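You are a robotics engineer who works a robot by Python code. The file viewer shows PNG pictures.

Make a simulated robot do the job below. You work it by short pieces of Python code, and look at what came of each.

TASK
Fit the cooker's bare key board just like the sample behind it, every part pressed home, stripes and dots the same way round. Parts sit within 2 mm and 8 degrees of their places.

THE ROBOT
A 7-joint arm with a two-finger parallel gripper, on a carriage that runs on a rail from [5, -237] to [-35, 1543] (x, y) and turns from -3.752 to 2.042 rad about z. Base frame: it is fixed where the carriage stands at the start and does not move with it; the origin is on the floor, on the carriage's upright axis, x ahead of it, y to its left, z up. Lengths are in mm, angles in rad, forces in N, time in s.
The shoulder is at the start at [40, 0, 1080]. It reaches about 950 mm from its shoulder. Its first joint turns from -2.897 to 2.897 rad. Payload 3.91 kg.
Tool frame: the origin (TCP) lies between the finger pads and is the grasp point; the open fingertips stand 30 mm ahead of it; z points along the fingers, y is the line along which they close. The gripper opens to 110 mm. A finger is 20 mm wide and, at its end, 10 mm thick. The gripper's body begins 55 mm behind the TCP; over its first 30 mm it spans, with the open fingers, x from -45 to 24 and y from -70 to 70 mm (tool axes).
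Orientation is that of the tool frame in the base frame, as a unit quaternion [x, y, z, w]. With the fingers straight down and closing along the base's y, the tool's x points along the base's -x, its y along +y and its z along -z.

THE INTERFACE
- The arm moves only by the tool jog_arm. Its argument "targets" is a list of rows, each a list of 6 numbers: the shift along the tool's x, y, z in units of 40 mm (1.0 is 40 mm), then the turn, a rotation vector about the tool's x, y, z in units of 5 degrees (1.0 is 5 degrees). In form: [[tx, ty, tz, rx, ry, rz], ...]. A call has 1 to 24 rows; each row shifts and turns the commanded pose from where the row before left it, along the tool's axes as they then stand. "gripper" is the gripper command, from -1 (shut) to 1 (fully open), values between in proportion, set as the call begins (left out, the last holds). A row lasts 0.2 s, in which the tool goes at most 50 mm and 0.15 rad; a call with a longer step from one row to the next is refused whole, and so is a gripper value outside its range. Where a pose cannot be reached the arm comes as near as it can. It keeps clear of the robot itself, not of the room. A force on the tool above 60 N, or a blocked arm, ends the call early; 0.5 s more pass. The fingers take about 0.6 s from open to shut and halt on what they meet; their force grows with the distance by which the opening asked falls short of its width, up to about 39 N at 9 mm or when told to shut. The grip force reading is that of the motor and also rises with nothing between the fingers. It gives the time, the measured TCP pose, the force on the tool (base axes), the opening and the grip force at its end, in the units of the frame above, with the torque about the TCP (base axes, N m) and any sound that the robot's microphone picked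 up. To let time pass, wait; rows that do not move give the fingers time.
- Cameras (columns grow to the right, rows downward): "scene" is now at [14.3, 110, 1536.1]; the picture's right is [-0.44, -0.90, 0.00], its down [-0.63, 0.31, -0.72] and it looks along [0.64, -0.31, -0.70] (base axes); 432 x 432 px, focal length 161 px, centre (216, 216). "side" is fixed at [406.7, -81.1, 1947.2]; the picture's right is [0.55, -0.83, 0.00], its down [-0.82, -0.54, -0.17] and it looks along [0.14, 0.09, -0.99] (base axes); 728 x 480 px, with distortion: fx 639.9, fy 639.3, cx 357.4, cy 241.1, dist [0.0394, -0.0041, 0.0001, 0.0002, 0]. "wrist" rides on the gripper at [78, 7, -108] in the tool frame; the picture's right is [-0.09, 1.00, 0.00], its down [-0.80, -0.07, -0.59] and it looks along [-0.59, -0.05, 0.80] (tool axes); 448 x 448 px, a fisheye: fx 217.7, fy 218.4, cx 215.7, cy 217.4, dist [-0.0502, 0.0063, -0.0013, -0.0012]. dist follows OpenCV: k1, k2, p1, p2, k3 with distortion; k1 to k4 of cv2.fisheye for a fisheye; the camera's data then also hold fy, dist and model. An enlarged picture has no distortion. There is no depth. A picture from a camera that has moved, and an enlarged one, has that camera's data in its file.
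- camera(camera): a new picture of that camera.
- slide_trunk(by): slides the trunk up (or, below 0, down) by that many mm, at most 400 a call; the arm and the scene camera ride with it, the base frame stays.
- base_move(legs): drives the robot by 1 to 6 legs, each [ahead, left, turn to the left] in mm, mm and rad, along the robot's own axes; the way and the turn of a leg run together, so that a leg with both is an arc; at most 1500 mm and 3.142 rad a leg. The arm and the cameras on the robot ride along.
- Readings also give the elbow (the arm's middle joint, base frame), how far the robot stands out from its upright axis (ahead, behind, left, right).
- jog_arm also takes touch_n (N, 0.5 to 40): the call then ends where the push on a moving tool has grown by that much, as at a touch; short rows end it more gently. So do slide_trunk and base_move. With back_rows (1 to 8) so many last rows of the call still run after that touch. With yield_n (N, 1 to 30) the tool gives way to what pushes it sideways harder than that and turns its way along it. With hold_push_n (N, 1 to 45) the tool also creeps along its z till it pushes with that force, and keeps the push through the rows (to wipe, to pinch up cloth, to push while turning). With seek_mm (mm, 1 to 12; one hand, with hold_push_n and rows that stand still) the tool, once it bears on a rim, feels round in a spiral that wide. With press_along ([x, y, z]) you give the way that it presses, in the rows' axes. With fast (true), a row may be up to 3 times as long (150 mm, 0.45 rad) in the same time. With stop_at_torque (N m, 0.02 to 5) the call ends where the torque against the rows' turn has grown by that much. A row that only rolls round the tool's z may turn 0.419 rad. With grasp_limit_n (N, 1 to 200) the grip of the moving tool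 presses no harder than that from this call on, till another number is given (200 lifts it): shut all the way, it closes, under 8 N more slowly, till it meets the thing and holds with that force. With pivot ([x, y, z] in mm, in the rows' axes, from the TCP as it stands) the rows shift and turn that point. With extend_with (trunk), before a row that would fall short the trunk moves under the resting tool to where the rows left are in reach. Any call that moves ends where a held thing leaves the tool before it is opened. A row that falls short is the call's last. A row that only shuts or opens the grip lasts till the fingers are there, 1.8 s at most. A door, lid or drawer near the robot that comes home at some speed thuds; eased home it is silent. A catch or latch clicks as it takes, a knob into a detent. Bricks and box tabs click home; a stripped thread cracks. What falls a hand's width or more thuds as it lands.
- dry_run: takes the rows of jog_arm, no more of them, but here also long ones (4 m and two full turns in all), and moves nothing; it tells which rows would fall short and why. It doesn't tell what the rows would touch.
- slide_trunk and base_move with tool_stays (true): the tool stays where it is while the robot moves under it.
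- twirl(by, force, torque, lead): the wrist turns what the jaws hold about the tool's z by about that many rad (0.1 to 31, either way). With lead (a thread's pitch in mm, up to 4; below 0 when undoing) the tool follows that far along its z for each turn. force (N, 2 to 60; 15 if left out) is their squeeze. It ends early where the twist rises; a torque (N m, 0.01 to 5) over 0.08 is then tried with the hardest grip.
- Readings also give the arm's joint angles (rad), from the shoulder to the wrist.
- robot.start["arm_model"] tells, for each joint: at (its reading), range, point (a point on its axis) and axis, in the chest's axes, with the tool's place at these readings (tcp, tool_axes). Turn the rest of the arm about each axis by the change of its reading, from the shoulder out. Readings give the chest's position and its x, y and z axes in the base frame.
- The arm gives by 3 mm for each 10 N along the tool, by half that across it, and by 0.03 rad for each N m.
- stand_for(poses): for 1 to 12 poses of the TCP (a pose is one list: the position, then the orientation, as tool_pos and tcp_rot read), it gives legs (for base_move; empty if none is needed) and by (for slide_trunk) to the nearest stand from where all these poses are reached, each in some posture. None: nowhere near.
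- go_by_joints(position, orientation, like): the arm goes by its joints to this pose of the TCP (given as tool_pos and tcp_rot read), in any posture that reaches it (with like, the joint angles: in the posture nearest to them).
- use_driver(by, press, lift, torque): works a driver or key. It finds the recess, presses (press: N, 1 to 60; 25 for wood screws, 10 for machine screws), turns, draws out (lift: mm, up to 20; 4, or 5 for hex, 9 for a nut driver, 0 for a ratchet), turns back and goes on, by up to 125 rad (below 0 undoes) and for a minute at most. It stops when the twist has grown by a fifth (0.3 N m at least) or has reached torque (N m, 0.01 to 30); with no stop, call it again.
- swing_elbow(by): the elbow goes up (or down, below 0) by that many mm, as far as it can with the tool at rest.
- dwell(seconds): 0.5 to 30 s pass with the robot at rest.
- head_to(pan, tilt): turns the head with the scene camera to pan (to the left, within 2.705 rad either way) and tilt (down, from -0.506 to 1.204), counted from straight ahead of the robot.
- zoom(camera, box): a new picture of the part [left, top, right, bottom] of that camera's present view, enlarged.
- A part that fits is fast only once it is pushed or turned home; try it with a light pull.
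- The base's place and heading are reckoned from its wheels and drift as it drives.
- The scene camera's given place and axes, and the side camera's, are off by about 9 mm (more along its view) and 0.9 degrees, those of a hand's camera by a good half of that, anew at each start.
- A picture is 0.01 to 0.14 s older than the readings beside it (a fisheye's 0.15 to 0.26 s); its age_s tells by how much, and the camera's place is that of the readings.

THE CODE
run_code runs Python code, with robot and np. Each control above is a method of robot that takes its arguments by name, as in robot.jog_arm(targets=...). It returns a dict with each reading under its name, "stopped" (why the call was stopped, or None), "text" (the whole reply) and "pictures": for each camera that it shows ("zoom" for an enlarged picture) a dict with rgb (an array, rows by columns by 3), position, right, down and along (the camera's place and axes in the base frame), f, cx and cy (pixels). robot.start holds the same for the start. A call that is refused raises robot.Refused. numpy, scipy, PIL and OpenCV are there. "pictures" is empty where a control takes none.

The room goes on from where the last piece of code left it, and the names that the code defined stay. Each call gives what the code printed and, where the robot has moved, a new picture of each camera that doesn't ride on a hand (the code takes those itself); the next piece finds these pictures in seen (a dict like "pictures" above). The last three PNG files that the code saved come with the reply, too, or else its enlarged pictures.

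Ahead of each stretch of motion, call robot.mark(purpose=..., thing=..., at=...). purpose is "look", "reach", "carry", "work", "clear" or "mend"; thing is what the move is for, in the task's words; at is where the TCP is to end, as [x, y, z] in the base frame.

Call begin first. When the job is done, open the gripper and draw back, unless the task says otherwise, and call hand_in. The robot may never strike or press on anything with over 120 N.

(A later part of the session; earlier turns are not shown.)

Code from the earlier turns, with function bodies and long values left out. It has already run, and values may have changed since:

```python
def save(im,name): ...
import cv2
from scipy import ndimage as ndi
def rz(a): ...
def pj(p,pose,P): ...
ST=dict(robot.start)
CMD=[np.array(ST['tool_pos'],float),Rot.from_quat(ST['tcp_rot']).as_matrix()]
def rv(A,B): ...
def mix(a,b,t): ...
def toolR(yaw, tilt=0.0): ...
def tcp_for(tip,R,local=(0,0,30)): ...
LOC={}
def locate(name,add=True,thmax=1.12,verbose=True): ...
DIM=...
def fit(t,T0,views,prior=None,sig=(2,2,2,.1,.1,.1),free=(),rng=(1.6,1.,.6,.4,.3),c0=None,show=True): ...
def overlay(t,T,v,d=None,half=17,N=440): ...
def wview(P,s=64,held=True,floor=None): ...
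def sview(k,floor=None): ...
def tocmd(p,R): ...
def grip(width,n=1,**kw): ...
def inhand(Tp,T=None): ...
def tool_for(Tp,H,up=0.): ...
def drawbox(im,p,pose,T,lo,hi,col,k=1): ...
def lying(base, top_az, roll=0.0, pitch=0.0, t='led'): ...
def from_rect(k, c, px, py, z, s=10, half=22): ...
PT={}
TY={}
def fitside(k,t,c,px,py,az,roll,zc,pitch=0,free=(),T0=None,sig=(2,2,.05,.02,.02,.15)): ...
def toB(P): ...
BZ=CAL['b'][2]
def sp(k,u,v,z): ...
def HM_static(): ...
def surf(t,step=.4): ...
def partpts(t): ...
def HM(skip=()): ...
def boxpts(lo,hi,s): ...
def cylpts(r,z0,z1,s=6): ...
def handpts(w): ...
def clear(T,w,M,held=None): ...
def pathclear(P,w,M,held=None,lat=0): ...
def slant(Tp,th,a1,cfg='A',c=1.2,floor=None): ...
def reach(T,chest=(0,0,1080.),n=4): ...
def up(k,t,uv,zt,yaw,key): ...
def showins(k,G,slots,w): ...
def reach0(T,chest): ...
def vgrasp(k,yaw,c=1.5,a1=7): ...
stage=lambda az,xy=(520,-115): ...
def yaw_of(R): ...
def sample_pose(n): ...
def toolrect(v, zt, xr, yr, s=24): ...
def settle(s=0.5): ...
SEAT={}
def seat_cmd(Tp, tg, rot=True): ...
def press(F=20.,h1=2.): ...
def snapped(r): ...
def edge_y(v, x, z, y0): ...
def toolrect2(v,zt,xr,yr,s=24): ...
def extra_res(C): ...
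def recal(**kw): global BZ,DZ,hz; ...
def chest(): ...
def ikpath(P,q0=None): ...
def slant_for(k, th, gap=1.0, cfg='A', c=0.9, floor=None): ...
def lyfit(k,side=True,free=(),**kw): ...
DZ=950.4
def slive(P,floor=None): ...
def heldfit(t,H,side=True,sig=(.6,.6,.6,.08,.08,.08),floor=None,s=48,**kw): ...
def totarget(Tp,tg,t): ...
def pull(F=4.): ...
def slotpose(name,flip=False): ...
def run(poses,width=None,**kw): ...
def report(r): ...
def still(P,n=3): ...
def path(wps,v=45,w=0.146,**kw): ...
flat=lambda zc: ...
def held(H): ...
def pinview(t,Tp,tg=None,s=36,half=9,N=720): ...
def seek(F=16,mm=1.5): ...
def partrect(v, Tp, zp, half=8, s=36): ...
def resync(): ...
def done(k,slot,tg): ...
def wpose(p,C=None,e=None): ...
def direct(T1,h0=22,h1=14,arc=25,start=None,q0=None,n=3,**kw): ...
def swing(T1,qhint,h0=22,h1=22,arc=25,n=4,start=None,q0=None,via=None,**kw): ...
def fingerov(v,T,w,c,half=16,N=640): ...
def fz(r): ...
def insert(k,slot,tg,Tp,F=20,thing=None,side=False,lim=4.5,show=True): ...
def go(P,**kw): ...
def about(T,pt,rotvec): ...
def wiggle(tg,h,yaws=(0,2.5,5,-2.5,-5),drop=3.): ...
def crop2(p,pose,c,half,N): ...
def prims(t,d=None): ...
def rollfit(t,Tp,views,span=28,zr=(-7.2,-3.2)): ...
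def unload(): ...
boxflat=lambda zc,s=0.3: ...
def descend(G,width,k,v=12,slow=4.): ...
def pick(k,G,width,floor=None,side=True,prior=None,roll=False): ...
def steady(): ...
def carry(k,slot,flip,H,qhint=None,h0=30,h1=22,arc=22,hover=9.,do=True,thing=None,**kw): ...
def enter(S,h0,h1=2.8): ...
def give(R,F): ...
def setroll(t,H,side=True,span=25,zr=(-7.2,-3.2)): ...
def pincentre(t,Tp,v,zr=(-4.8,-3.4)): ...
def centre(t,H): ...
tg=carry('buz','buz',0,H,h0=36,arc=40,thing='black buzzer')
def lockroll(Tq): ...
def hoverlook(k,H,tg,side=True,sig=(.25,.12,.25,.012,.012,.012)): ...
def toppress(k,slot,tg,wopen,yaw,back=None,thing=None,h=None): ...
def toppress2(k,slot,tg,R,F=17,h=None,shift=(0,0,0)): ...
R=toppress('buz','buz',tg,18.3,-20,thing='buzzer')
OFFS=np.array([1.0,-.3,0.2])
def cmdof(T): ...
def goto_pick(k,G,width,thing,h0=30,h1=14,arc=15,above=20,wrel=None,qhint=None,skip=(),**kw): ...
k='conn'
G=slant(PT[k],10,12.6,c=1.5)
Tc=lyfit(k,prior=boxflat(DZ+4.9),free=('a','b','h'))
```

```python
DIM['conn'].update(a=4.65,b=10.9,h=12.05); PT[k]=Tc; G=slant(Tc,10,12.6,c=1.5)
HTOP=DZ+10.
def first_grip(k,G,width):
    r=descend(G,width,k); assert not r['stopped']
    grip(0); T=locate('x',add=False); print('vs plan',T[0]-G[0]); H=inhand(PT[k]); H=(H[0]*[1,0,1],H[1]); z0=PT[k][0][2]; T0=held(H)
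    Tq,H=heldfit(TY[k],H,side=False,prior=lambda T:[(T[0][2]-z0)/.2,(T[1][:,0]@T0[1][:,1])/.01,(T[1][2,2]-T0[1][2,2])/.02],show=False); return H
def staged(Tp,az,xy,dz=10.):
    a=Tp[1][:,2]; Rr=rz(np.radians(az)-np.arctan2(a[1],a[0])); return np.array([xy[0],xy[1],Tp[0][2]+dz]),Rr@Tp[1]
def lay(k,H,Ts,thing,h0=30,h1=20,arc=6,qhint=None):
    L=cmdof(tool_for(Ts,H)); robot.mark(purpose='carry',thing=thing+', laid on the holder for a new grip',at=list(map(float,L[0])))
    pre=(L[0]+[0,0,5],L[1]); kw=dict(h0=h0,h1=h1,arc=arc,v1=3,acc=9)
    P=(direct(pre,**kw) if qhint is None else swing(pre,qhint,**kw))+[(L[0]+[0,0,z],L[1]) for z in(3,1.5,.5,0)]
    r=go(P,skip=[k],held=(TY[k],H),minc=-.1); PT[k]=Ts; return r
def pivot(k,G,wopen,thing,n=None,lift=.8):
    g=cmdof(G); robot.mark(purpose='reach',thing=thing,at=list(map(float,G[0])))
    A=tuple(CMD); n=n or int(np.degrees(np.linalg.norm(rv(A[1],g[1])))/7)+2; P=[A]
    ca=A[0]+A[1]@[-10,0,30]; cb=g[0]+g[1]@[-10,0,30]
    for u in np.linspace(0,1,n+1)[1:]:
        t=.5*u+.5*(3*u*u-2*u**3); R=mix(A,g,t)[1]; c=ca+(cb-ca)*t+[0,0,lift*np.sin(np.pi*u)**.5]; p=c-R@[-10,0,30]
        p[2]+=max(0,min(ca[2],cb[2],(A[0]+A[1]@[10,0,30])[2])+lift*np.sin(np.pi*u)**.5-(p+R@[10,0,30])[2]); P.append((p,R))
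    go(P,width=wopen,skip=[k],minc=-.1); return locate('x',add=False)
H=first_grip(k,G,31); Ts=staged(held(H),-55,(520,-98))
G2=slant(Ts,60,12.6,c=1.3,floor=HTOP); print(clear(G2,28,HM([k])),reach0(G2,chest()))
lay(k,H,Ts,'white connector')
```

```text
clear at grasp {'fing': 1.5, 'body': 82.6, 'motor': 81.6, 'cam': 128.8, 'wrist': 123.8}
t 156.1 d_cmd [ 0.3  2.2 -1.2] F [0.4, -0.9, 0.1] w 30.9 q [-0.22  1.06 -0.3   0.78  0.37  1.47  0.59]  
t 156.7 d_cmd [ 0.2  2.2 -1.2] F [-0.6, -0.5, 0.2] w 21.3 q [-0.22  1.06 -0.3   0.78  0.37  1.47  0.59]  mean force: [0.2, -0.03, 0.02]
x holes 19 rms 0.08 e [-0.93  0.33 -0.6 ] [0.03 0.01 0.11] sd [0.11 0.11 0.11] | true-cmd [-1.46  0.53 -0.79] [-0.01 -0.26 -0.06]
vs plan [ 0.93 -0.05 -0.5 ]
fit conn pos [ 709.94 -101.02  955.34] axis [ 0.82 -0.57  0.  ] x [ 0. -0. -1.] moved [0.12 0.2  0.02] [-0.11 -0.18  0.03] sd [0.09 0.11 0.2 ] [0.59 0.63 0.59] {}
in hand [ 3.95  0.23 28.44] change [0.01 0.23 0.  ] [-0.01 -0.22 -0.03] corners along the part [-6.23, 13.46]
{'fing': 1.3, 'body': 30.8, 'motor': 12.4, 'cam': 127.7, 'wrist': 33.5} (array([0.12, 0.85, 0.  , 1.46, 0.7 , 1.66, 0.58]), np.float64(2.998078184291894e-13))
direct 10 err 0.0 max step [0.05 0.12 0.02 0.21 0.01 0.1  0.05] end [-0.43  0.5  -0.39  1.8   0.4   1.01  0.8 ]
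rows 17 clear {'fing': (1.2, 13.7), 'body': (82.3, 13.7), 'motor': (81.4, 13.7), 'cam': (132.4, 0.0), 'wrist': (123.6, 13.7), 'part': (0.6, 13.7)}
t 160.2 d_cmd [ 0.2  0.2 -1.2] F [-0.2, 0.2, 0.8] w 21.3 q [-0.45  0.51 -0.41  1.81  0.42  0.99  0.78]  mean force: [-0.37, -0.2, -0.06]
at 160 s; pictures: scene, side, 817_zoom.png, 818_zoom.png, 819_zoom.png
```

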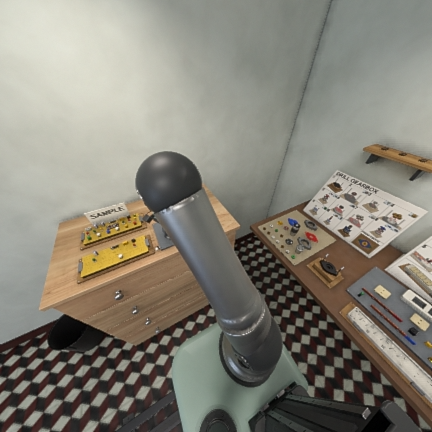

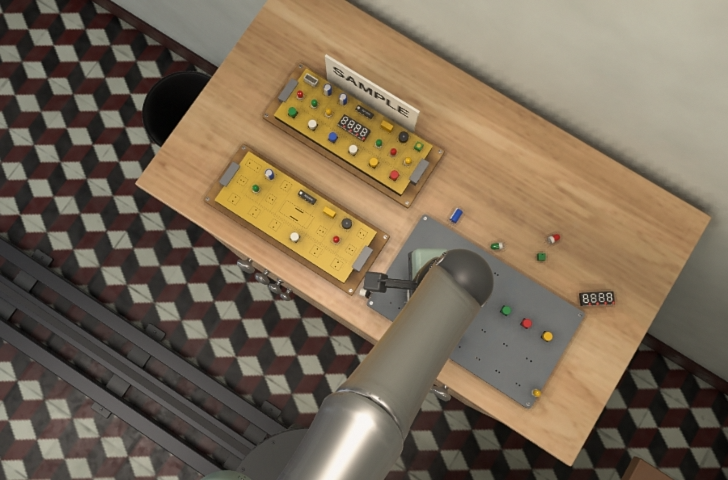

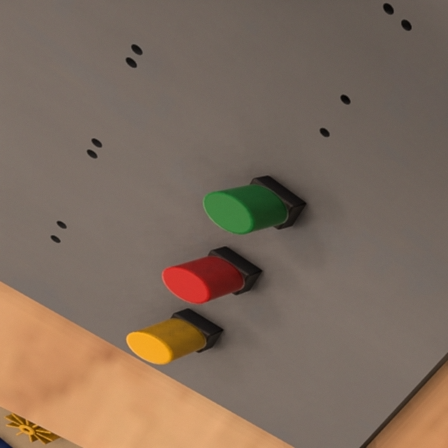

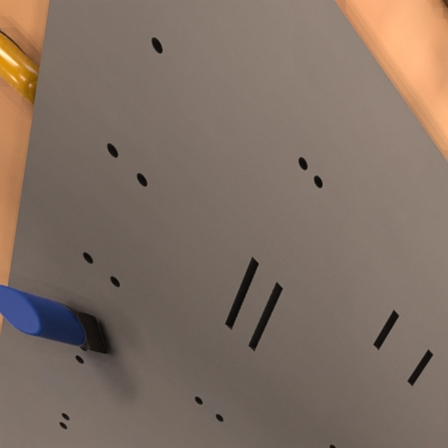

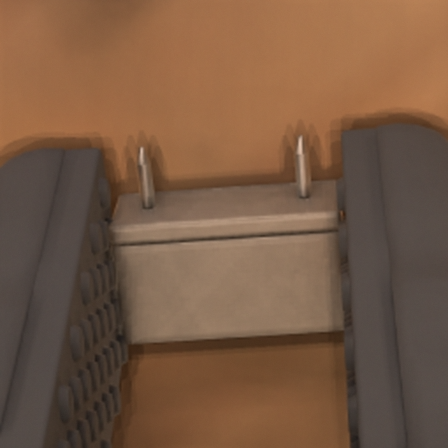

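```python
def blank(): save(np.zeros((8,8,3)),'a.png')
def relook(k,H):
    global OFFS
    T=locate('x',add=False); Tq=held(H); print('part vs planned',Tq[0]-PT[k][0]); PT[k]=(np.r_[Tq[0][:2],PT[k][0][2]],Tq[1]); return Tq
def second(k,G,tol=.6,prior=None,side=True):
    # after the pivot: correct if needed, close, measure
    d=G[0]-LOC['T'][0]; print('off plan',-d)
    if np.abs(d).max()>tol: run([(CMD[0]+d,CMD[1])]*2)
    grip(0); T=locate('x',add=False); H=inhand(PT[k]); H=(H[0]*[1,0,1],H[1]); T0=held(H)
    Tq,H=heldfit(TY[k],H,side=side,prior=prior(T0) if prior else None); print('corner over floor',(T[0]+T[1]@[-10,0,30])[2]-HTOP); return H
Tq=relook(k,H); G2=slant(PT[k],60,12.4,c=1.3,floor=HTOP)
pivot(k,G2,27,'white connector, by its top end')
Tc=lyfit(k,side=False,prior=boxflat(HTOP+4.9,.1)); PT[k]=Tc; G2=slant(PT[k],60,12.4,c=1.1,floor=HTOP); print('off plan',LOC['T'][0]-G2[0])
```

```text
x holes 12 rms 0.19 e [-1.19  0.7  -0.32] [-0.01  0.1   0.08] sd [0.17 0.08 0.04] | true-cmd [-0.94  0.45 -0.2 ] [-0.01 -0.21  0.12]
part vs planned [ 0.15  0.13 -0.02]
rows 13 clear {'fing': (1.2, 0.0), 'body': (31.0, 9.7), 'motor': (12.6, 9.7), 'cam': (127.9, 9.7), 'wrist': (33.7, 9.7)}
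t 163.2 d_cmd [-0.2 -0.5 -1.9] F [-0.2, 1.1, 0.2] w 27.2 q [ 0.01  0.86 -0.17  1.46  0.79  1.72  0.52]  mean force: [0.26, 0.22, -0.06]
x holes 21 rms 0.14 e [0.41 0.56 0.08] [0.05 0.12 0.04] sd [0.12 0.04 0.06] | true-cmd [-0.64 -0.45 -1.05] [-0.16  0.18  0.26]
fit conn pos [518.98 -98.81 965.29] axis [ 0.59 -0.81 -0.  ] x [-0. -0. -1.] moved [-1.11 -0.89 -0.08] [0.16 0.38 0.72] sd [0.09 0.09 0.1 ] [0.22 0.22 0.54] {}
off plan [ 1.18 -0.06 -0.65]
at 163 s; pictures: scene, side, fit.png
```

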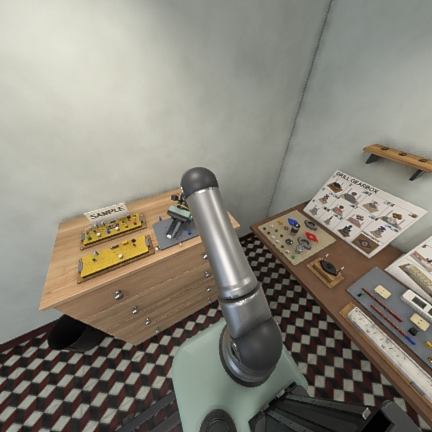

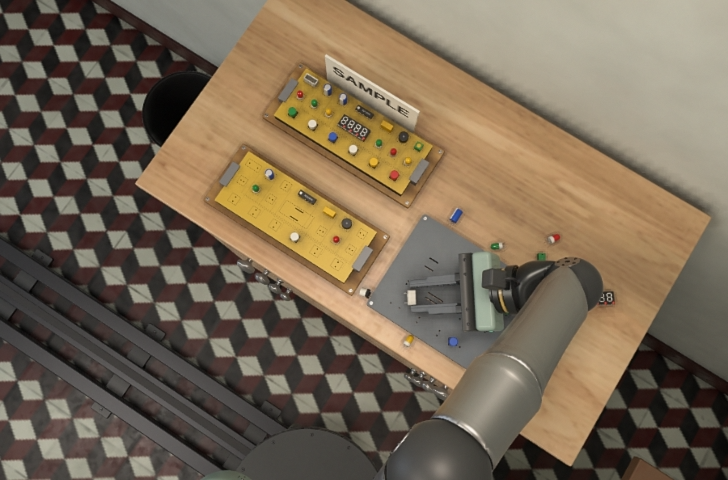

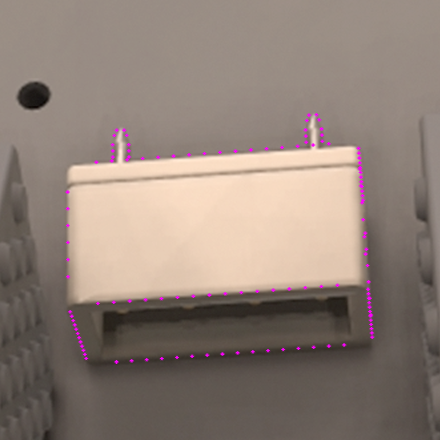

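```python
G2=slant(PT[k],60,12.4,c=0.8,floor=HTOP)
H=second(k,G2,prior=lambda T0:(lambda T:[T[1][2,2]/0.02,T[1][2,1]/0.01,(T[0][2]-HTOP-4.9)/.25]))
tg=slotpose('conn'); M=HM([k])
for h in(2.5,3,3.5,4): print(h,[(w,clear(tool_for(tg,H,h),w,M)['fing']) for w in(22,25,27)])
```

```text
off plan [ 1.18 -0.06 -0.35]
t 163.7 d_cmd [-0.8  1.6 -1.5] F [-0.2, 0.1, -0.6] w 27.2 q [ 0.01  0.86 -0.17  1.46  0.79  1.72  0.52]  
t 164.3 d_cmd [-0.8  1.6 -1.5] F [0.2, -0.5, -0.4] w 20.8 q [ 0.01  0.86 -0.17  1.46  0.79  1.72  0.52]  mean force: [-0.15, -0.29, 0.06]
x holes 21 rms 0.12 e [-0.71  0.79  0.03] [ 0.1   0.01 -0.02] sd [0.12 0.04 0.06] | true-cmd [-0.51 -0.02 -0.49] [-0.19  0.16  0.25]
fit conn pos [519.01 -98.69 965.28] axis [ 0.58 -0.81  0.  ] x [ 0. -0. -1.] moved [-0.45 -0.23  0.  ] [-0.06 -0.04 -0.31] sd [0.07 0.06 0.12] [0.49 0.5  0.43] {}
in hand [-0.81 -0.46 38.8 ] change [ 0.03 -0.46  0.07] [-0.27 -0.07  0.16] corners along the part [2.22, 12.22]
corner over floor 1.3365845722939866
2.5 [(22, -0.2), (25, -0.2), (27, -0.2)]
3 [(22, 0.3), (25, 0.3), (27, 0.3)]
3.5 [(22, 0.8), (25, 0.8), (27, 0.8)]
4 [(22, 1.3), (25, 1.3), (27, 1.3)]
at 164 s; pictures: scene, side, fit.png
```

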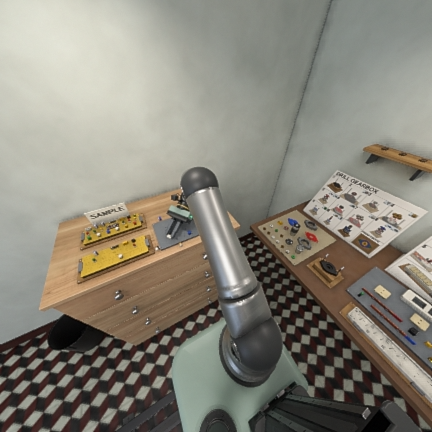

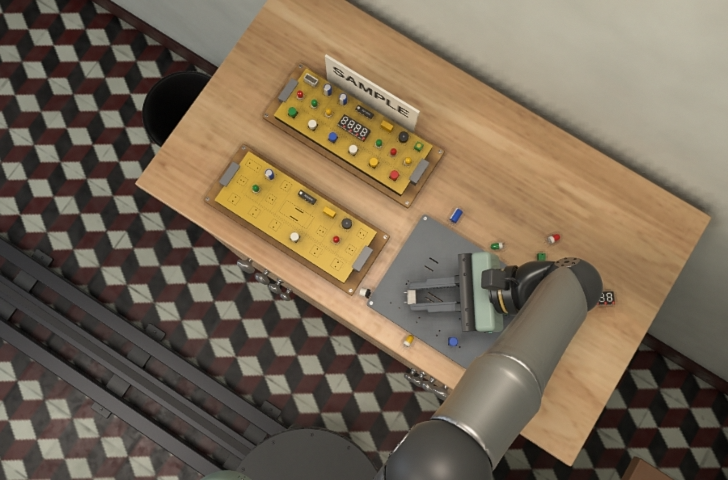

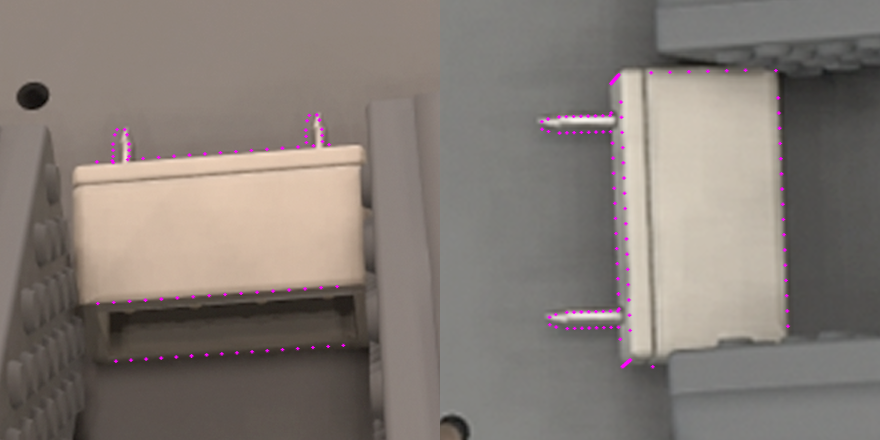

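```python
H=(H[0]+[0,.27,0],H[1])
tg=carry(k,'conn',0,H,h0=30,arc=30,thing='white connector',hover=9.)
Tq,H2=hoverlook(k,H,tg)
```

```text
direct 18 err 0.0 max step [0.1  0.05 0.05 0.01 0.11 0.1  0.06] end [-1.11  0.66 -0.43  1.56 -0.19  0.6   0.93]
seat clear {'fing': -2.7, 'body': 67.7, 'motor': 78.4, 'cam': 110.6, 'wrist': 116.2}
rows 21 clear {'fing': (5.2, 0.0), 'body': (34.7, 0.0), 'motor': (16.3, 0.0), 'cam': (119.9, 17.7), 'wrist': (37.4, 0.0), 'part': (4.1, 0.0)}
t 168.6 d_cmd [-1.   0.8 -1.4] F [-0.7, 1.0, -0.2] w 20.8 q [-1.11  0.66 -0.42  1.56 -0.2   0.6   0.94]  mean force: [0.06, -0.05, 0.07]
x holes 23 rms 0.13 e [-0.55  0.8   0.18] [ 0.01 -0.01  0.  ] sd [0.05 0.03 0.07] | true-cmd [-1.44  1.16 -0.04] [-0.1   0.01 -0.34]
as gripped: tips to target [[1.09, -0.87, -9.27], [1.0, -0.87, -9.24]] turn [ 0.1  -0.01  0.34]
fit conn pos [555.42 216.74 983.52] axis [-0.01  0.    1.  ] x [1.   0.02 0.01] moved [-0.17  0.07  0.35] [ 0.09 -0.56  0.01] sd [0.08 0.06 0.08] [0.41 0.49 0.11] {}
in hand [-0.88 -0.11 38.45] change [-0.08  0.08 -0.36] [-0.07 -0.56  0.03] corners along the part [2.01, 11.84]
tips to target [[1.14, -0.96, -9.61], [1.05, -0.96, -9.6]] turn [0.02 0.55 0.33]
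at 169 s; pictures: scene, side, a.png
```

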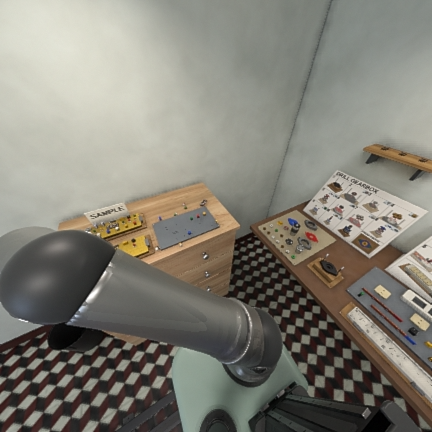

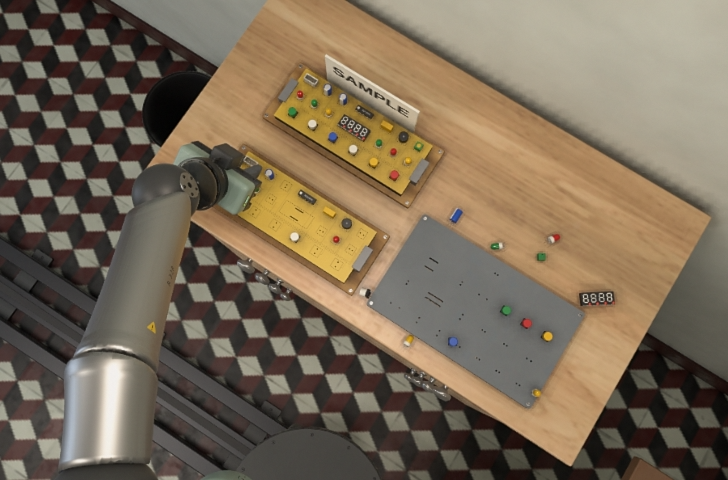

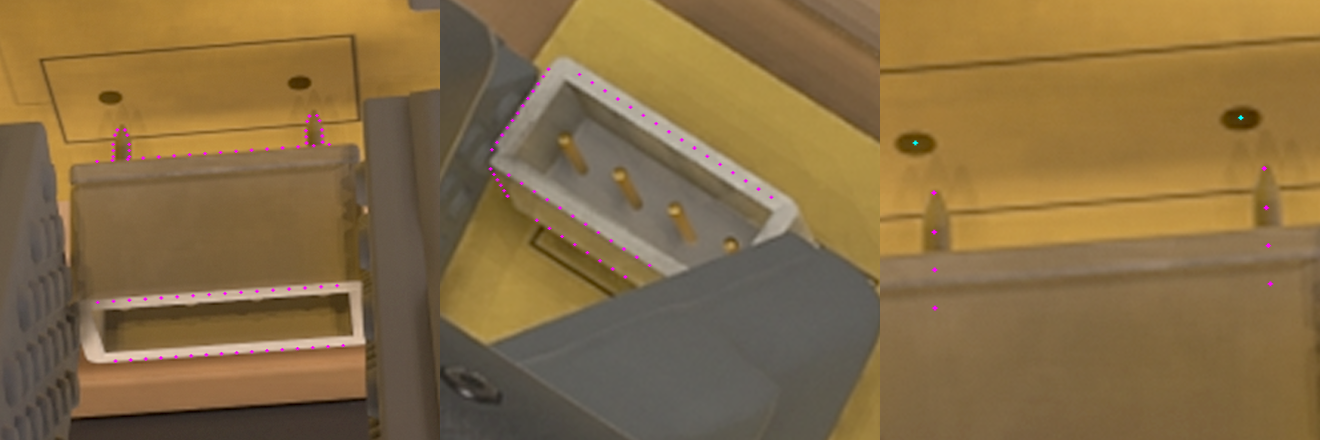

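```python
H=(H[0]+[0,.06,0],H[1]); Tq=held(H); Tq=(Tq[0]+[.1,0,.1],Tq[1])
S=seat_cmd(Tq,tg); robot.mark(purpose='work',thing='start the connector in its holes',at=list(map(float,S[0]+[0,0,3])))
r=enter(S,9.3,h1=1.6)
locate('x',add=False); totarget(held(H),tg,'conn'); print(clear(LOC['T'],22,HM([k])))
save(pinview('conn',held(H),tg,s=50,half=13,N=480),'a.png')
```

```text
t 170.8 d_cmd [-1.1  1.   2.3] F [0.0, -0.1, 4.4] w 20.8 q [-1.1   0.66 -0.42  1.57 -0.2   0.58  0.94]  mean force: [-0.21, 0.01, 4.1]
x holes 22 rms 0.16 e [-0.97  0.12  0.95] [ 0.03  0.13 -0.04] sd [0.05 0.02 0.07] | true-cmd [-1.54  0.98  2.58] [-0.14 -0.13 -0.29]
tips to target [[0.11, 0.19, -4.17], [0.12, 0.19, -4.16]] turn [ 0.04  0.13 -0.05]
{'fing': 1.4, 'body': 71.8, 'motor': 82.1, 'cam': 114.5, 'wrist': 120.2}
at 171 s; pictures: scene, side, a.png
```

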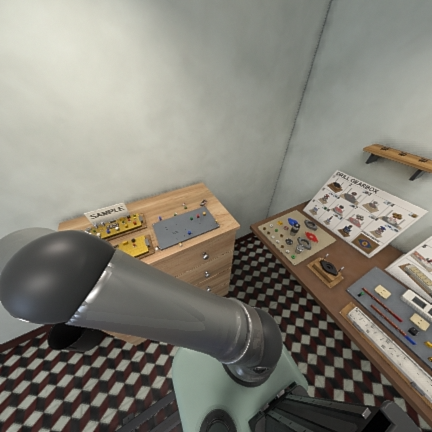

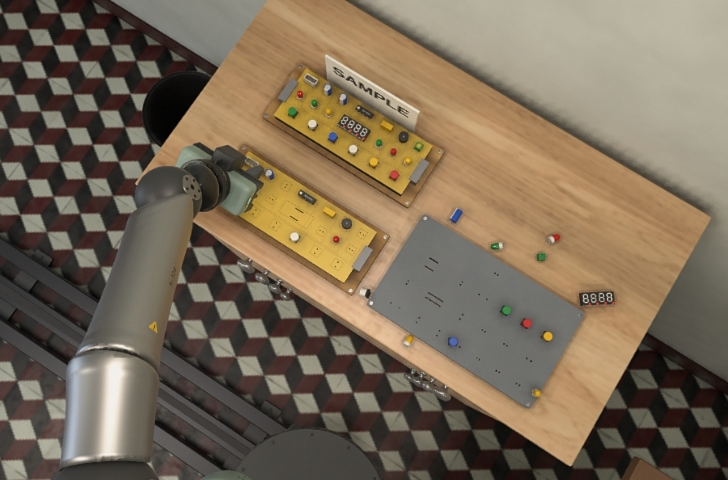

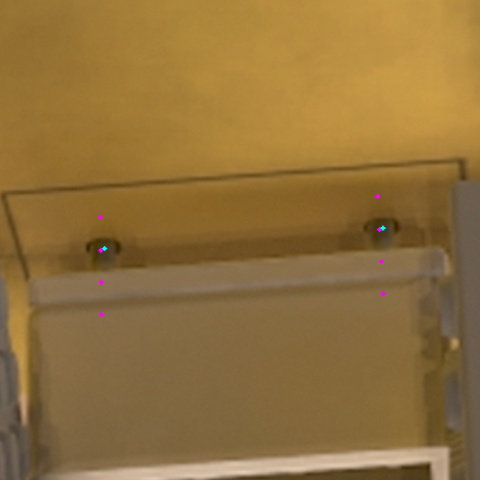

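```python
def where():
    F=np.array(ST['mean force']); tq=np.array(ST['torque']); T=LOC['T']; r=np.cross(F,tq)/F.dot(F)*1000; pz=BZ-T[0][2]; r=r+F*(pz-r[2])/F[2]; return (T[0]+r-tg[0])[:2]
print('contact from the place',where())
c=CMD[0].copy(); r=run([(c+[0.05,.1,-1.],CMD[1])]+[(c+[0.15,.15,-2.2],CMD[1])]*3)
locate('x',add=False); totarget(held(H),tg,'conn'); print('contact from the place',where()); blank()
```

```text
contact from the place [-3.78  1.34]
t 171.7 d_cmd [-1.1  1.1  3.5] F [-0.9, -0.1, 5.4] w 20.8 q [-1.1   0.66 -0.42  1.57 -0.2   0.58  0.95]  mean force: [-0.37, -0.55, 5.9]
x holes 21 rms 0.15 e [-0.51  0.67 -0.38] [-0.02  0.11 -0.01] sd [0.05 0.02 0.07] | true-cmd [-1.83  0.91  3.37] [-0.1  -0.23 -0.3 ]
tips to target [[0.17, 0.08, -2.8], [0.18, 0.08, -2.8]] turn [-0.01  0.24 -0.04]
contact from the place [1.56 3.88]
at 172 s; pictures: scene, side, a.png
```

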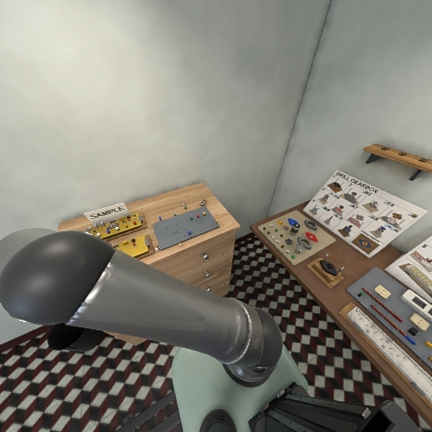

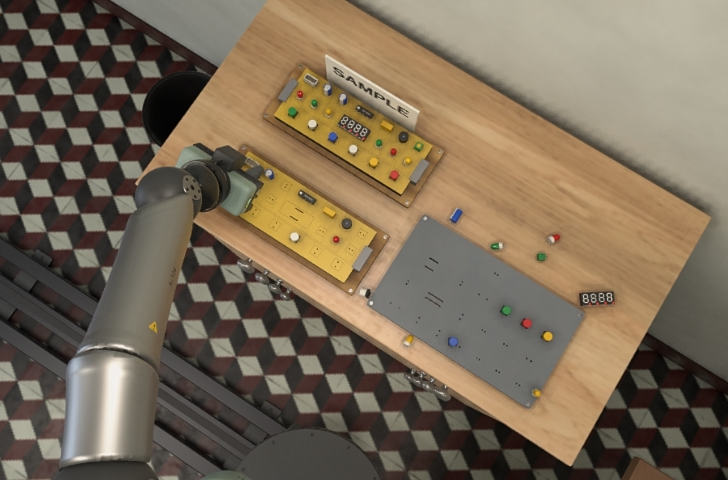

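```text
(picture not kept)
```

```python
c=CMD[0].copy(); r=run([(c+[0.1,0,-1.5],CMD[1]),(c+[0.2,0,-3],CMD[1])]+[(c+[0.3,0,-4.2],CMD[1])]*3); ok=snapped(r)
locate('x',add=False); totarget(held(H),tg,'conn'); print('contact from the place',where()); 
Tq,H2=heldfit('conn',H,floor=BZ+.3); totarget(Tq,tg,'conn')
```

```text
t 172.8 d_cmd [-1.7  1.   3.6] F [-1.1, -1.2, 9.2] w 20.8 q [-1.11  0.67 -0.42  1.57 -0.2   0.57  0.95]  mean force: [-0.82, -0.92, 9.17] | heard: snap
x holes 22 rms 0.14 e [-0.93  0.85  1.28] [-0.07  0.01 -0.06] sd [0.05 0.02 0.06] | true-cmd [-2.22  0.89  5.42] [ 0.06 -0.37 -0.32]
tips to target [[0.17, -0.0, -0.67], [0.18, -0.0, -0.71]] turn [-0.16  0.38 -0.02]
contact from the place [-8.39  8.05]
fit conn pos [556.7  215.79 974.89] axis [-0.05 -0.01  1.  ] x [1.   0.03 0.05] moved [0.07 0.01 0.28] [ 0.19 -2.67  0.22] sd [0.12 0.11 0.08] [0.8  0.64 1.01] {}
in hand [-1.25 -0.11 38.73] change [-0.44  0.02 -0.07] [-0.24 -2.67 -0.13] corners along the part [2.6, 11.78]
tips to target [[-0.49, -0.05, -0.95], [-0.42, -0.05, -1.02]] turn [-0.36  3.04 -0.25]
at 173 s; pictures: scene, side, fit.png
```

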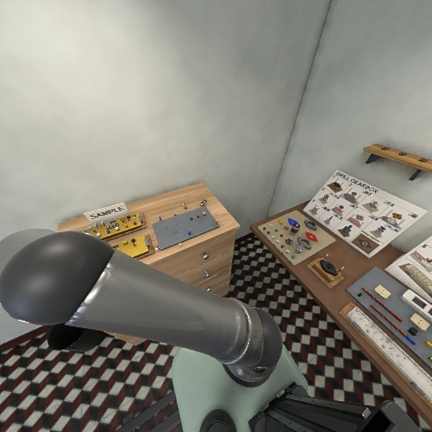

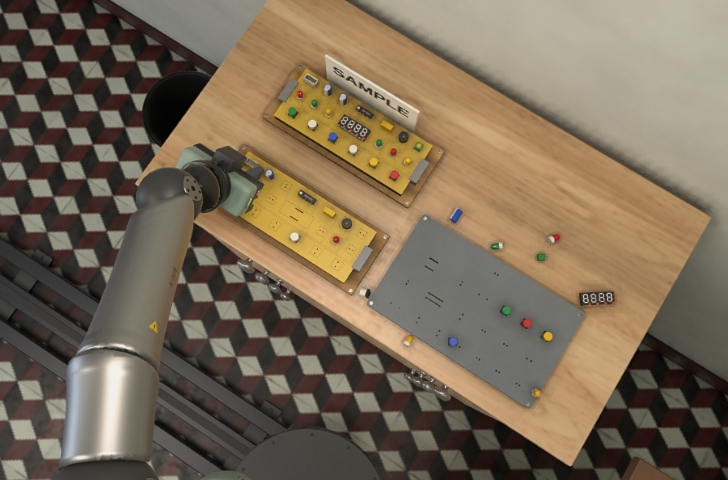

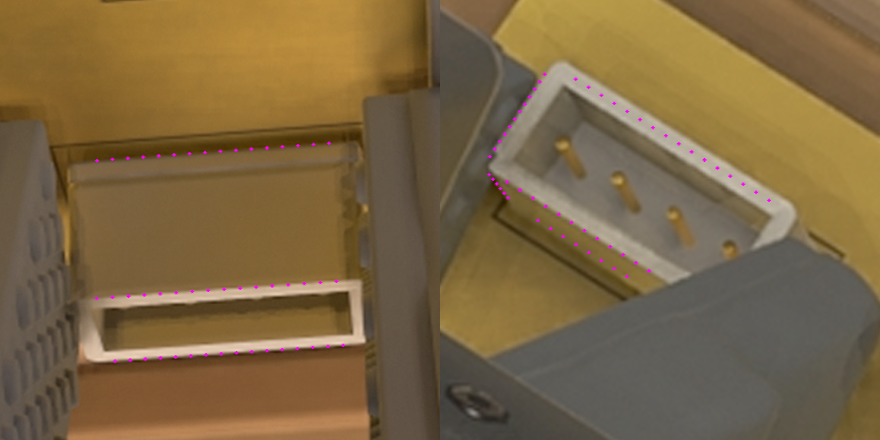

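```python
done(k,'conn',tg)
def toppress(k,slot,tg,wopen,yaw,thing=None,h=None,h0=3.):
    t=TY[k]; h=h or DIM[t]['h']; F=np.array(ST['mean force'])
    robot.mark(purpose='work',thing='press the %s home from above'%(thing or k),at=list(map(float,tg[0]+[0,0,h+30])))
    c=CMD[0]+give(CMD[1],F)*1.1; run([(c,CMD[1])]*2)
    off=np.array([1.4,-.5,0.]); R=toolR(yaw); top=tg[0]+[0,0,h]+off
    A=(CMD[0]+[0,0,h+6],CMD[1]); B=(tcp_for(top+[0,0,13],R),R); mid=mix(A,B,.5); mid=(tcp_for(top+[0,0,16],mid[1]),mid[1])
    P=[tuple(CMD)]+path([A,mid,B],v0=4,v=24,blend=10)
    print(pathclear(P,wopen,HM([k]))); run(P,width=wopen)
    run([(tcp_for(top+[0,0,z],R),R) for z in(12,10,7.5,6,6,6)],width=1.5); settle()
    locate('x',add=False); print('tip over seat top',LOC['T'][0]+LOC['T'][1]@[0,0,30]-(tg[0]+[0,0,h]))
    return R
R=toppress(k,'conn',tg,25,1.3,thing='connector')
toppress2(k,'conn',tg,R,F=15); locate('x',add=False); print('tip over seat top',LOC['T'][0][2]-30-BZ-DIM['conn']['h'])
save(wview(tg[0]+[0,0,4],70)['p']['rgb'],'a.png')
```

```text
t 173.3 d_cmd [-0.8  1.3  0.3] F [1.0, -0.9, 3.1] w 20.8 q [-1.1   0.67 -0.42  1.57 -0.2   0.57  0.94]  
{'fing': (-4.1, 0.0), 'body': (66.2, 0.0), 'motor': (77.7, 0.0), 'cam': (109.1, 0.0), 'wrist': (114.7, 0.0)}
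t 175.1 d_cmd [-0.9 -0.5  0.3] F [0.6, -0.9, -1.1] w 25.2 q [-0.74  0.83 -0.13  1.05  0.11  1.26  0.6 ]  
t 176.4 d_cmd [-0.2  1.3 -0.4] F [-0.6, 0.3, 0.9] w 0.0 q [-0.75  0.84 -0.13  1.06  0.11  1.24  0.6 ]  mean force: [0.01, 0.12, -0.01]
x holes 23 rms 0.15 e [-0.07  0.64  0.89] [0.07 0.02 0.02] sd [0.13 0.04 0.07] | true-cmd [-1.22  0.44 -0.03] [0.13 0.15 0.01]
tip over seat top [0.11 0.01 5.97]
t 178.4 d_cmd [ 0.  -0.4  4.8] F [-2.0, 0.0, 10.7] w 0.0 q [-0.75  0.84 -0.13  1.08  0.1   1.23  0.6 ]  
x holes 23 rms 0.14 e [-0.92 -0.1   0.09] [ 0.01 -0.11  0.  ] sd [0.12 0.04 0.07] | true-cmd [-1.54  1.    5.98] [ 0.29 -0.09  0.02]
tip over seat top 0.31240545578414114
at 178 s; pictures: scene, side, a.png
```

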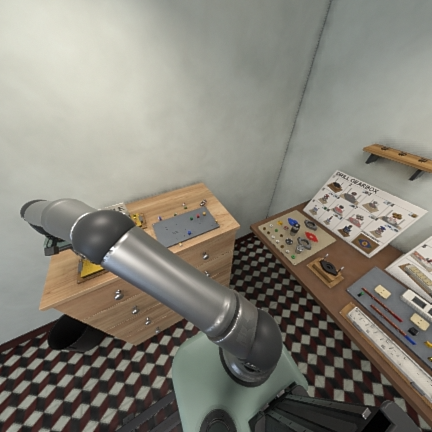

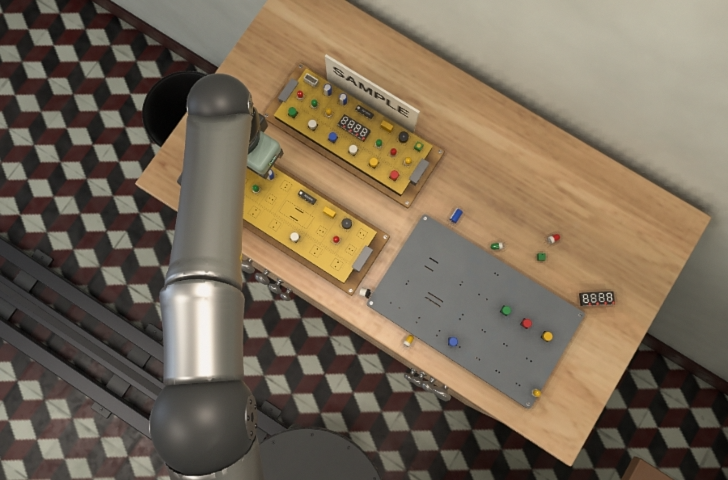

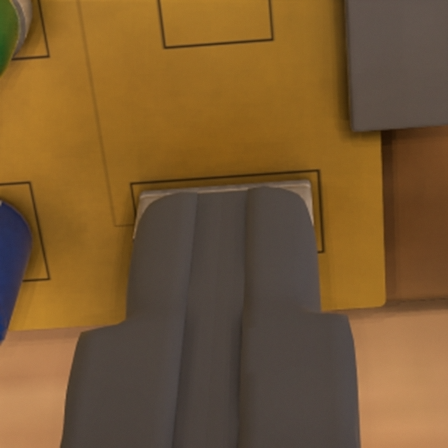

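```python
unload(); k='cap1'; DIM['cap'].update(h=20.8)
T0=lying(from_rect('cap1',(666,-95),226,330,DZ+6.),0,0,0,'cap'); print(T0[1])
v=sview('n_cap1'); Tc=fit('cap',T0,[v],prior=lambda T:flat(DZ+6.)(T)+[T[1][2,0]/.01],sig=(.5,.5,.1,.05,.05,.05),rng=(.8,.5,.3),show=False)
a=rollfit('cap',Tc,[v],span=30); Tc=(Tc[0],Tc[1]@rz(np.radians(a)))
if Tc[1][1,0]>0: Tc=(Tc[0],Tc[1]@rz(np.pi))     # stripe (part -x) lies toward +Y
PT[k]=Tc; G=slant(Tc,10,15,c=1.5); print(Tc,clear(G,20,HM([k])))
goto_pick(k,G,20,'second blue capacitor',h0=40,wrel=1.5)
T0=PT[k]; Tc=lyfit(k,prior=lambda T:flat(DZ+6.)(T)+[(T[1][:,0]@T0[1][:,1])/.003],rng=(1.,.6,.4,.3))
rollfit('cap',Tc,[wview(Tc[0],56),v])
```

```text
[[ 0.  0.  1.]
 [ 1.  0.  0.]
 [-0.  1.  0.]]
fit cap pos [660.79 -91.62 956.4 ] axis [1.   0.01 0.  ] x [-0.01  1.    0.  ] moved [-0.23  0.37  0.  ] [ 0.   -0.02  0.6 ] sd [0.07 0.07 0.07] [0.56 0.17 0.34] {}
roll ['best 11.0 (9.0..12.0) ncc 0.94'] joint 11.0
(array([660.79, -91.62, 956.4 ]), array([[ 0.01, -0.  ,  1.  ],
       [-0.98,  0.19,  0.01],
       [-0.19, -0.98,  0.  ]])) {'fing': 1.5, 'body': 82.6, 'motor': 81.6, 'cam': 130.1, 'wrist': 123.8}
direct 13 err 0.0 max step [0.07 0.03 0.   0.03 0.01 0.04 0.07] end [-0.23  0.91 -0.15  1.    0.14  1.42  0.08]
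t 179.2 d_cmd [-0.7 -0.1 -1.9] F [-0.9, -0.1, 0.2] w 0.0 q [-0.74  0.82 -0.13  1.05  0.1   1.27  0.6 ]  
rows 14 clear {'fing': (17.7, 0.0), 'body': (84.4, 7.0), 'motor': (89.6, 6.3), 'cam': (150.3, 10.7), 'wrist': (133.4, 6.7)}
t 182.1 d_cmd [ 0.5  3.  -0.4] F [0.1, 0.5, 0.6] w 20.0 q [-0.24  0.9  -0.16  1.01  0.15  1.41  0.08]  mean force: [-0.19, 0.48, -0.05]
x holes 20 rms 0.13 e [-1.   -0.03  0.82] [-0.15  0.01  0.02] sd [0.11 0.08 0.05] | true-cmd [-0.32  2.36 -0.3 ] [ 0.15 -0.    0.24]
fit cap pos [660.75 -91.61 956.4 ] axis [1.   0.02 0.  ] x [ 0.02 -0.98 -0.19] moved [-0.04  0.07  0.01] [-0.   -0.02  0.31] sd [0.05 0.05 0.1 ] [0.17 0.17 0.25] {}
roll ['best 0.0 (-1.0..1.0) ncc 0.93', 'best 0.0 (-2.0..1.5) ncc 0.94'] joint 0.0
at 183 s; pictures: scene, side, fit.png
```

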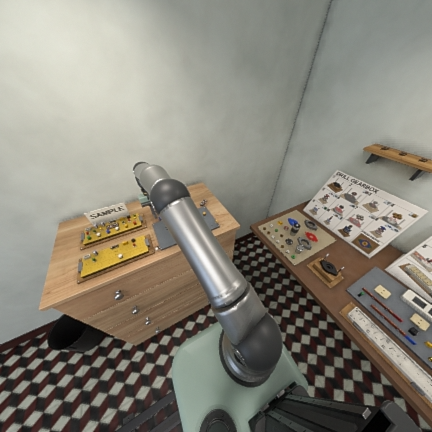

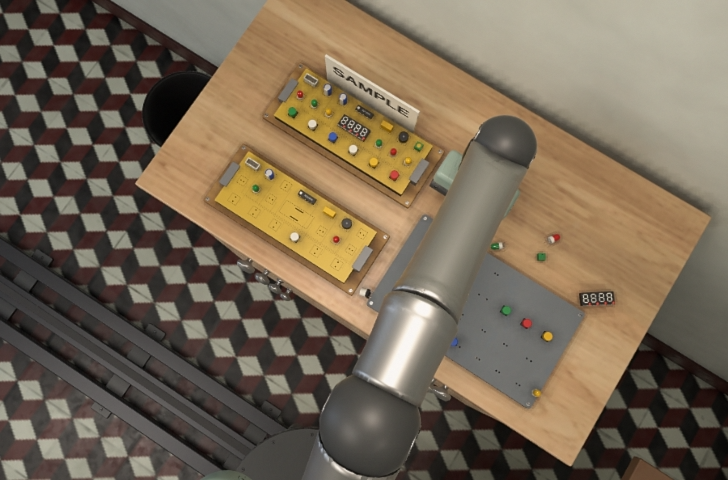

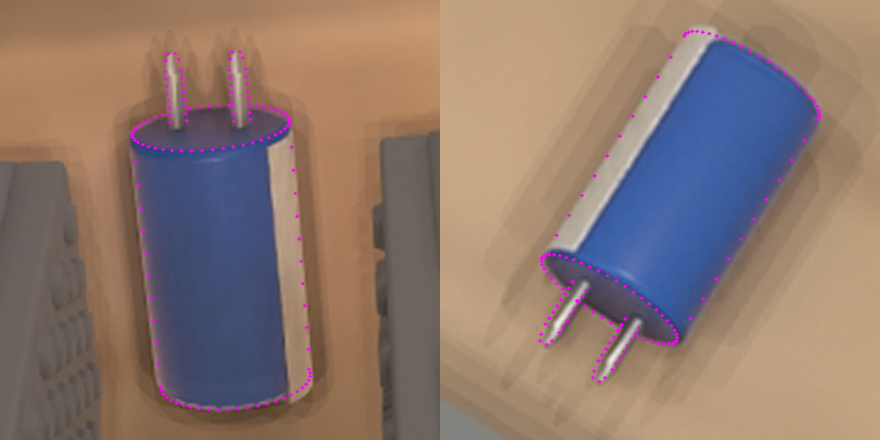

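```python
def descend(G,width,k,v=12,slow=4.,fix=.7):
    g=tocmd(*G); g=((g[0]+G[0]+OFFS)/2,g[1]); g[0][2]=max(g[0][2],tocmd(*G)[0][2]-.3)
    P=path([(g[0]+[0,0,9],g[1]),(g[0]+[0,0,slow],g[1])],v=v,blend=6,v1=4)+[(g[0]+[0,0,z],g[1]) for z in(slow/2,.6,0,0)]
    print('clear at grasp',clear(G,width,HM([k])))
    r=run(P,width=width,touch_n=4.)
    if r['stopped']: CMD[:]=[np.array([g[0][0],g[0][1],CMD[0][2]]),g[1]]; settle()
    T=locate('x',add=False); d=G[0]-T[0]; print('off plan',-d)
    if not r['stopped'] and np.abs(d).max()>fix: run([(CMD[0]+d,CMD[1])]*2)
    return r
PT[k]=Tc; G=slant(Tc,10,15,c=1.5); H=first_grip(k,G,20)
Ts=staged(held(H),78,(545,-212)); G2=slant(Ts,60,14.5,c=1.3,floor=HTOP); print(clear(G2,18,HM([k])),reach0(G2,chest()))
lay(k,H,Ts,'second blue capacitor'); relook(k,H)
G2=slant(PT[k],60,14.5,c=1.5,floor=HTOP); pivot(k,G2,19,'second blue capacitor, by its top end')
T0=PT[k]; Tc=lyfit(k,side=False,prior=lambda T:flat(HTOP+6.)(T)+[(T[1][:,0]@T0[1][:,1])/.003]); rollfit('cap',Tc,[wview(Tc[0],56),slive(Tc[0])],span=60)
```

```text
clear at grasp {'fing': 1.5, 'body': 82.6, 'motor': 81.6, 'cam': 130.1, 'wrist': 123.8}
t 184.2 d_cmd [-1.5  0.5 -0.4] F [0.5, -0.2, -0.5] w 20.0 q [-0.24  0.92 -0.16  1.04  0.15  1.37  0.07]  
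x holes 16 rms 0.13 e [-0.75  0.55  0.04] [0.04 0.1  0.09] sd [0.1  0.08 0.04] | true-cmd [-1.15  0.22  0.12] [0.34 0.02 0.14]
off plan [-0.49 -1.11  0.37]
t 184.9 d_cmd [ 0.   1.9 -0.9] F [-0.2, 0.2, 0.2] w 20.0 q [-0.24  0.92 -0.16  1.03  0.15  1.37  0.07]  
t 185.5 d_cmd [ 0.   2.1 -0.8] F [-0.5, -0.3, 0.6] w 10.8 q [-0.24  0.92 -0.16  1.03  0.15  1.38  0.08]  mean force: [0.12, -0.27, 0.07]
x holes 15 rms 0.16 e [-1.28  0.88 -0.18] [-0.09  0.07 -0.04] sd [0.11 0.09 0.04] | true-cmd [-0.51  1.2  -0.58] [-0.1   0.23  0.16]
vs plan [ 0.64  0.98 -0.69]
fit cap pos [661.07 -90.5  956.4 ] axis [1.   0.02 0.01] x [ 0.02 -0.98 -0.19] moved [0.33 0.29 0.1 ] [ 0.01 -0.53  0.28] sd [0.1  0.12 0.21] [0.57 0.63 0.55] {}
in hand [ 5.88  0.24 27.57] change [-0.33  0.24 -0.06] [ 0.05 -0.53 -0.27] corners along the part [-4.51, 15.14]
{'fing': 1.3, 'body': 30.8, 'motor': 12.4, 'cam': 127.7, 'wrist': 37.8} (array([-0.35,  0.8 , -0.  ,  1.56, -0.83,  1.54, -0.64]), np.float64(8.513814435006917e-13))
direct 14 err 0.0 max step [0.03 0.05 0.02 0.08 0.04 0.05 0.13] end [-0.05  0.49  0.01  1.77 -0.22  0.94 -1.15]
rows 21 clear {'fing': (1.0, 17.7), 'body': (72.8, 17.7), 'motor': (80.7, 17.7), 'cam': (133.5, 0.0), 'wrist': (123.1, 17.7), 'part': (0.4, 17.7)}
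t 189.8 d_cmd [ 0.3  1.2 -0.4] F [0.1, 0.8, 0.6] w 10.8 q [-0.07  0.49 -0.01  1.78 -0.21  0.92 -1.16]  mean force: [0.18, 0.21, -0.05]
x holes 17 rms 0.19 e [-0.72 -0.35  0.27] [-0.07 -0.01 -0.  ] sd [0.08 0.1  0.03] | true-cmd [-1.1   0.71  0.03] [ 0.07 -0.06  0.15]
part vs planned [-0.05  0.44  0.21]
rows 13 clear {'fing': (0.9, 0.0), 'body': (31.2, 9.7), 'motor': (12.8, 9.7), 'cam': (128.1, 9.7), 'wrist': (38.2, 9.7)}
t 192.8 d_cmd [ 1.   0.2 -0.6] F [0.7, 0.2, -0.8] w 19.2 q [-0.51  0.82 -0.23  1.56 -0.7   1.45 -0.73]  mean force: [0.16, -0.19, 0.09]
x holes 16 rms 0.17 e [-1.05  0.16 -0.52] [-0.05  0.11 -0.05] sd [0.14 0.06 0.06] | true-cmd [-1.46  1.43 -0.06] [-0.    0.08  0.09]
fit cap pos [ 545.3  -211.47  966.39] axis [0.19 0.98 0.  ] x [ 0.96 -0.19 -0.19] moved [ 0.24  0.12 -0.13] [-0.64  0.12  0.65] sd [0.06 0.1  0.1 ] [0.17 0.17 0.34] {}
roll ['best -12.0 (-14.5..-9.5) ncc 0.27', 'best -40.0 (-41.0..-38.5) ncc 0.75'] joint 0.0
at 193 s; pictures: scene, side, fit.png
```

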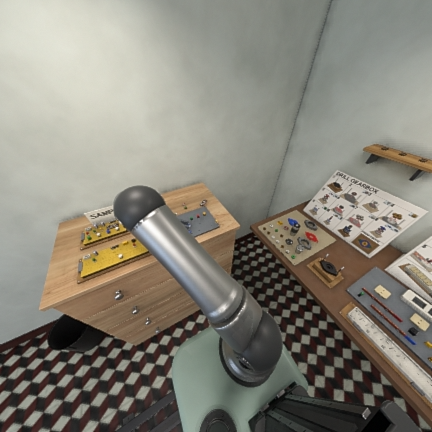

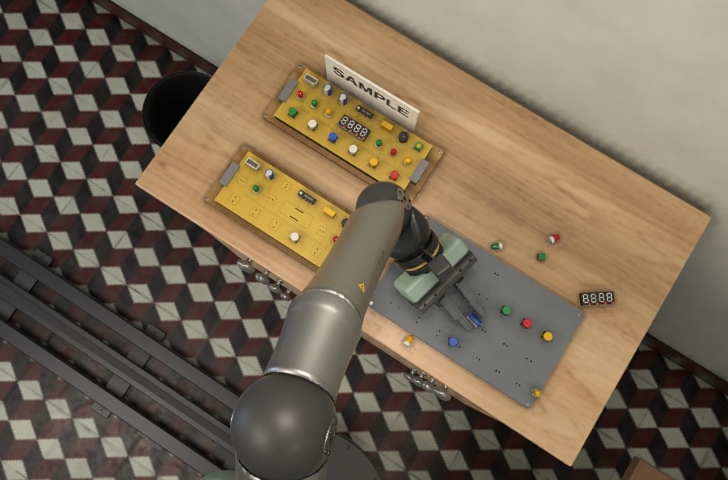

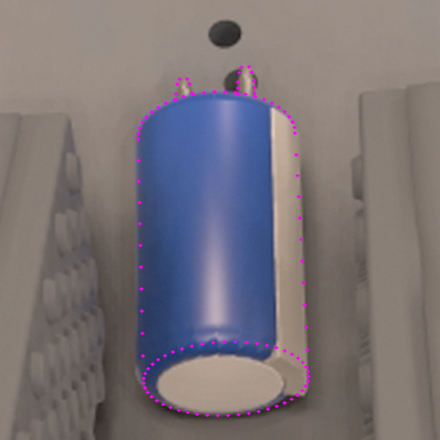

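```python
def stripe_edges(Tp,v,zr=(4,15)):
    A=np.radians(np.arange(90,270.1,.5)); aa,zz=np.meshgrid(A,np.arange(*zr,.5)); N=np.stack([np.cos(aa),np.sin(aa),0*aa],-1)
    X=(N*6.1+np.stack([0*zz,0*zz,zz],-1))@Tp[1].T+Tp[0]; d=v['pose'][0]-Tp[0]; d/=np.linalg.norm(d); ok=(N[0]@Tp[1].T@d)>.25
    uv=pj(v['p'],v['pose'],X.reshape(-1,3)).reshape(*aa.shape,2).astype(np.float32)-.5
    x=np.median(cv2.remap(np.log(v['p']['rgb'].astype(np.float32)+20),uv[...,0],uv[...,1],cv2.INTER_CUBIC),0); g=abs(np.gradient(ndi.gaussian_filter1d(x[:,0]-x[:,2],2)))*ok
    return np.degrees(A[g.argmax()]),round(float(g.max()),3)
Tref=(np.array([660.75,-91.61,956.4]),lying([0,0,0],1,0,0,'cap')[1]); Tref=(Tref[0],np.c_[[0.02,-0.982,-0.191],np.cross([1,.018,0],[0.02,-0.982,-0.191]),[1,.018,0]])
print('reference',stripe_edges(Tref,sview('n_cap1')))
PT[k]=Tc; G2=slant(Tc,60,14.5,c=1.5,floor=HTOP)
H=second(k,G2,prior=lambda T0:(lambda T:[T[1][2,2]/0.01,(T[0][2]-HTOP-6.05)/.2,(T[1][:,0]@T0[1][:,1])/.003]))
Tq=held(H); print(stripe_edges(Tq,wview(Tq[0]+Tq[1]@[0,0,8],56),(1,8)),stripe_edges(Tq,slive(Tq[0]),(.5,4)))
```

```text
reference (np.float64(217.5), 0.091)
off plan [-0.41  0.95  0.14]
t 193.4 d_cmd [-0.3  1.1 -0.2] F [0.3, -0.2, 0.9] w 19.2 q [-0.5   0.82 -0.23  1.56 -0.7   1.45 -0.73]  
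t 193.9 d_cmd [-0.4  1.1 -0.2] F [0.0, 0.5, 0.0] w 11.0 q [-0.5   0.82 -0.23  1.56 -0.7   1.45 -0.73]  mean force: [-0.32, 0.12, 0.07]
x holes 16 rms 0.26 e [-1.35  0.41 -0.38] [-0.11 -0.01  0.06] sd [0.14 0.07 0.06] | true-cmd [-1.34  0.86  0.01] [ 0.02 -0.01  0.12]
fit cap pos [ 545.27 -211.54  966.38] axis [0.18 0.98 0.  ] x [ 0.97 -0.18 -0.19] moved [-0.08 -0.07  0.01] [ 0.12 -0.02  0.75] sd [0.09 0.07 0.15] [0.42 0.19 0.4 ] {}
in hand [ 0.86 -0.07 39.95] change [ 0.03 -0.07  0.07] [ 0.65 -0.12 -0.38] corners along the part [4.07, 14.03]
corner over floor 1.5612089072435538
(np.float64(212.5), 0.144) (np.float64(211.5), 0.1)
at 194 s; pictures: scene, side, fit.png
```

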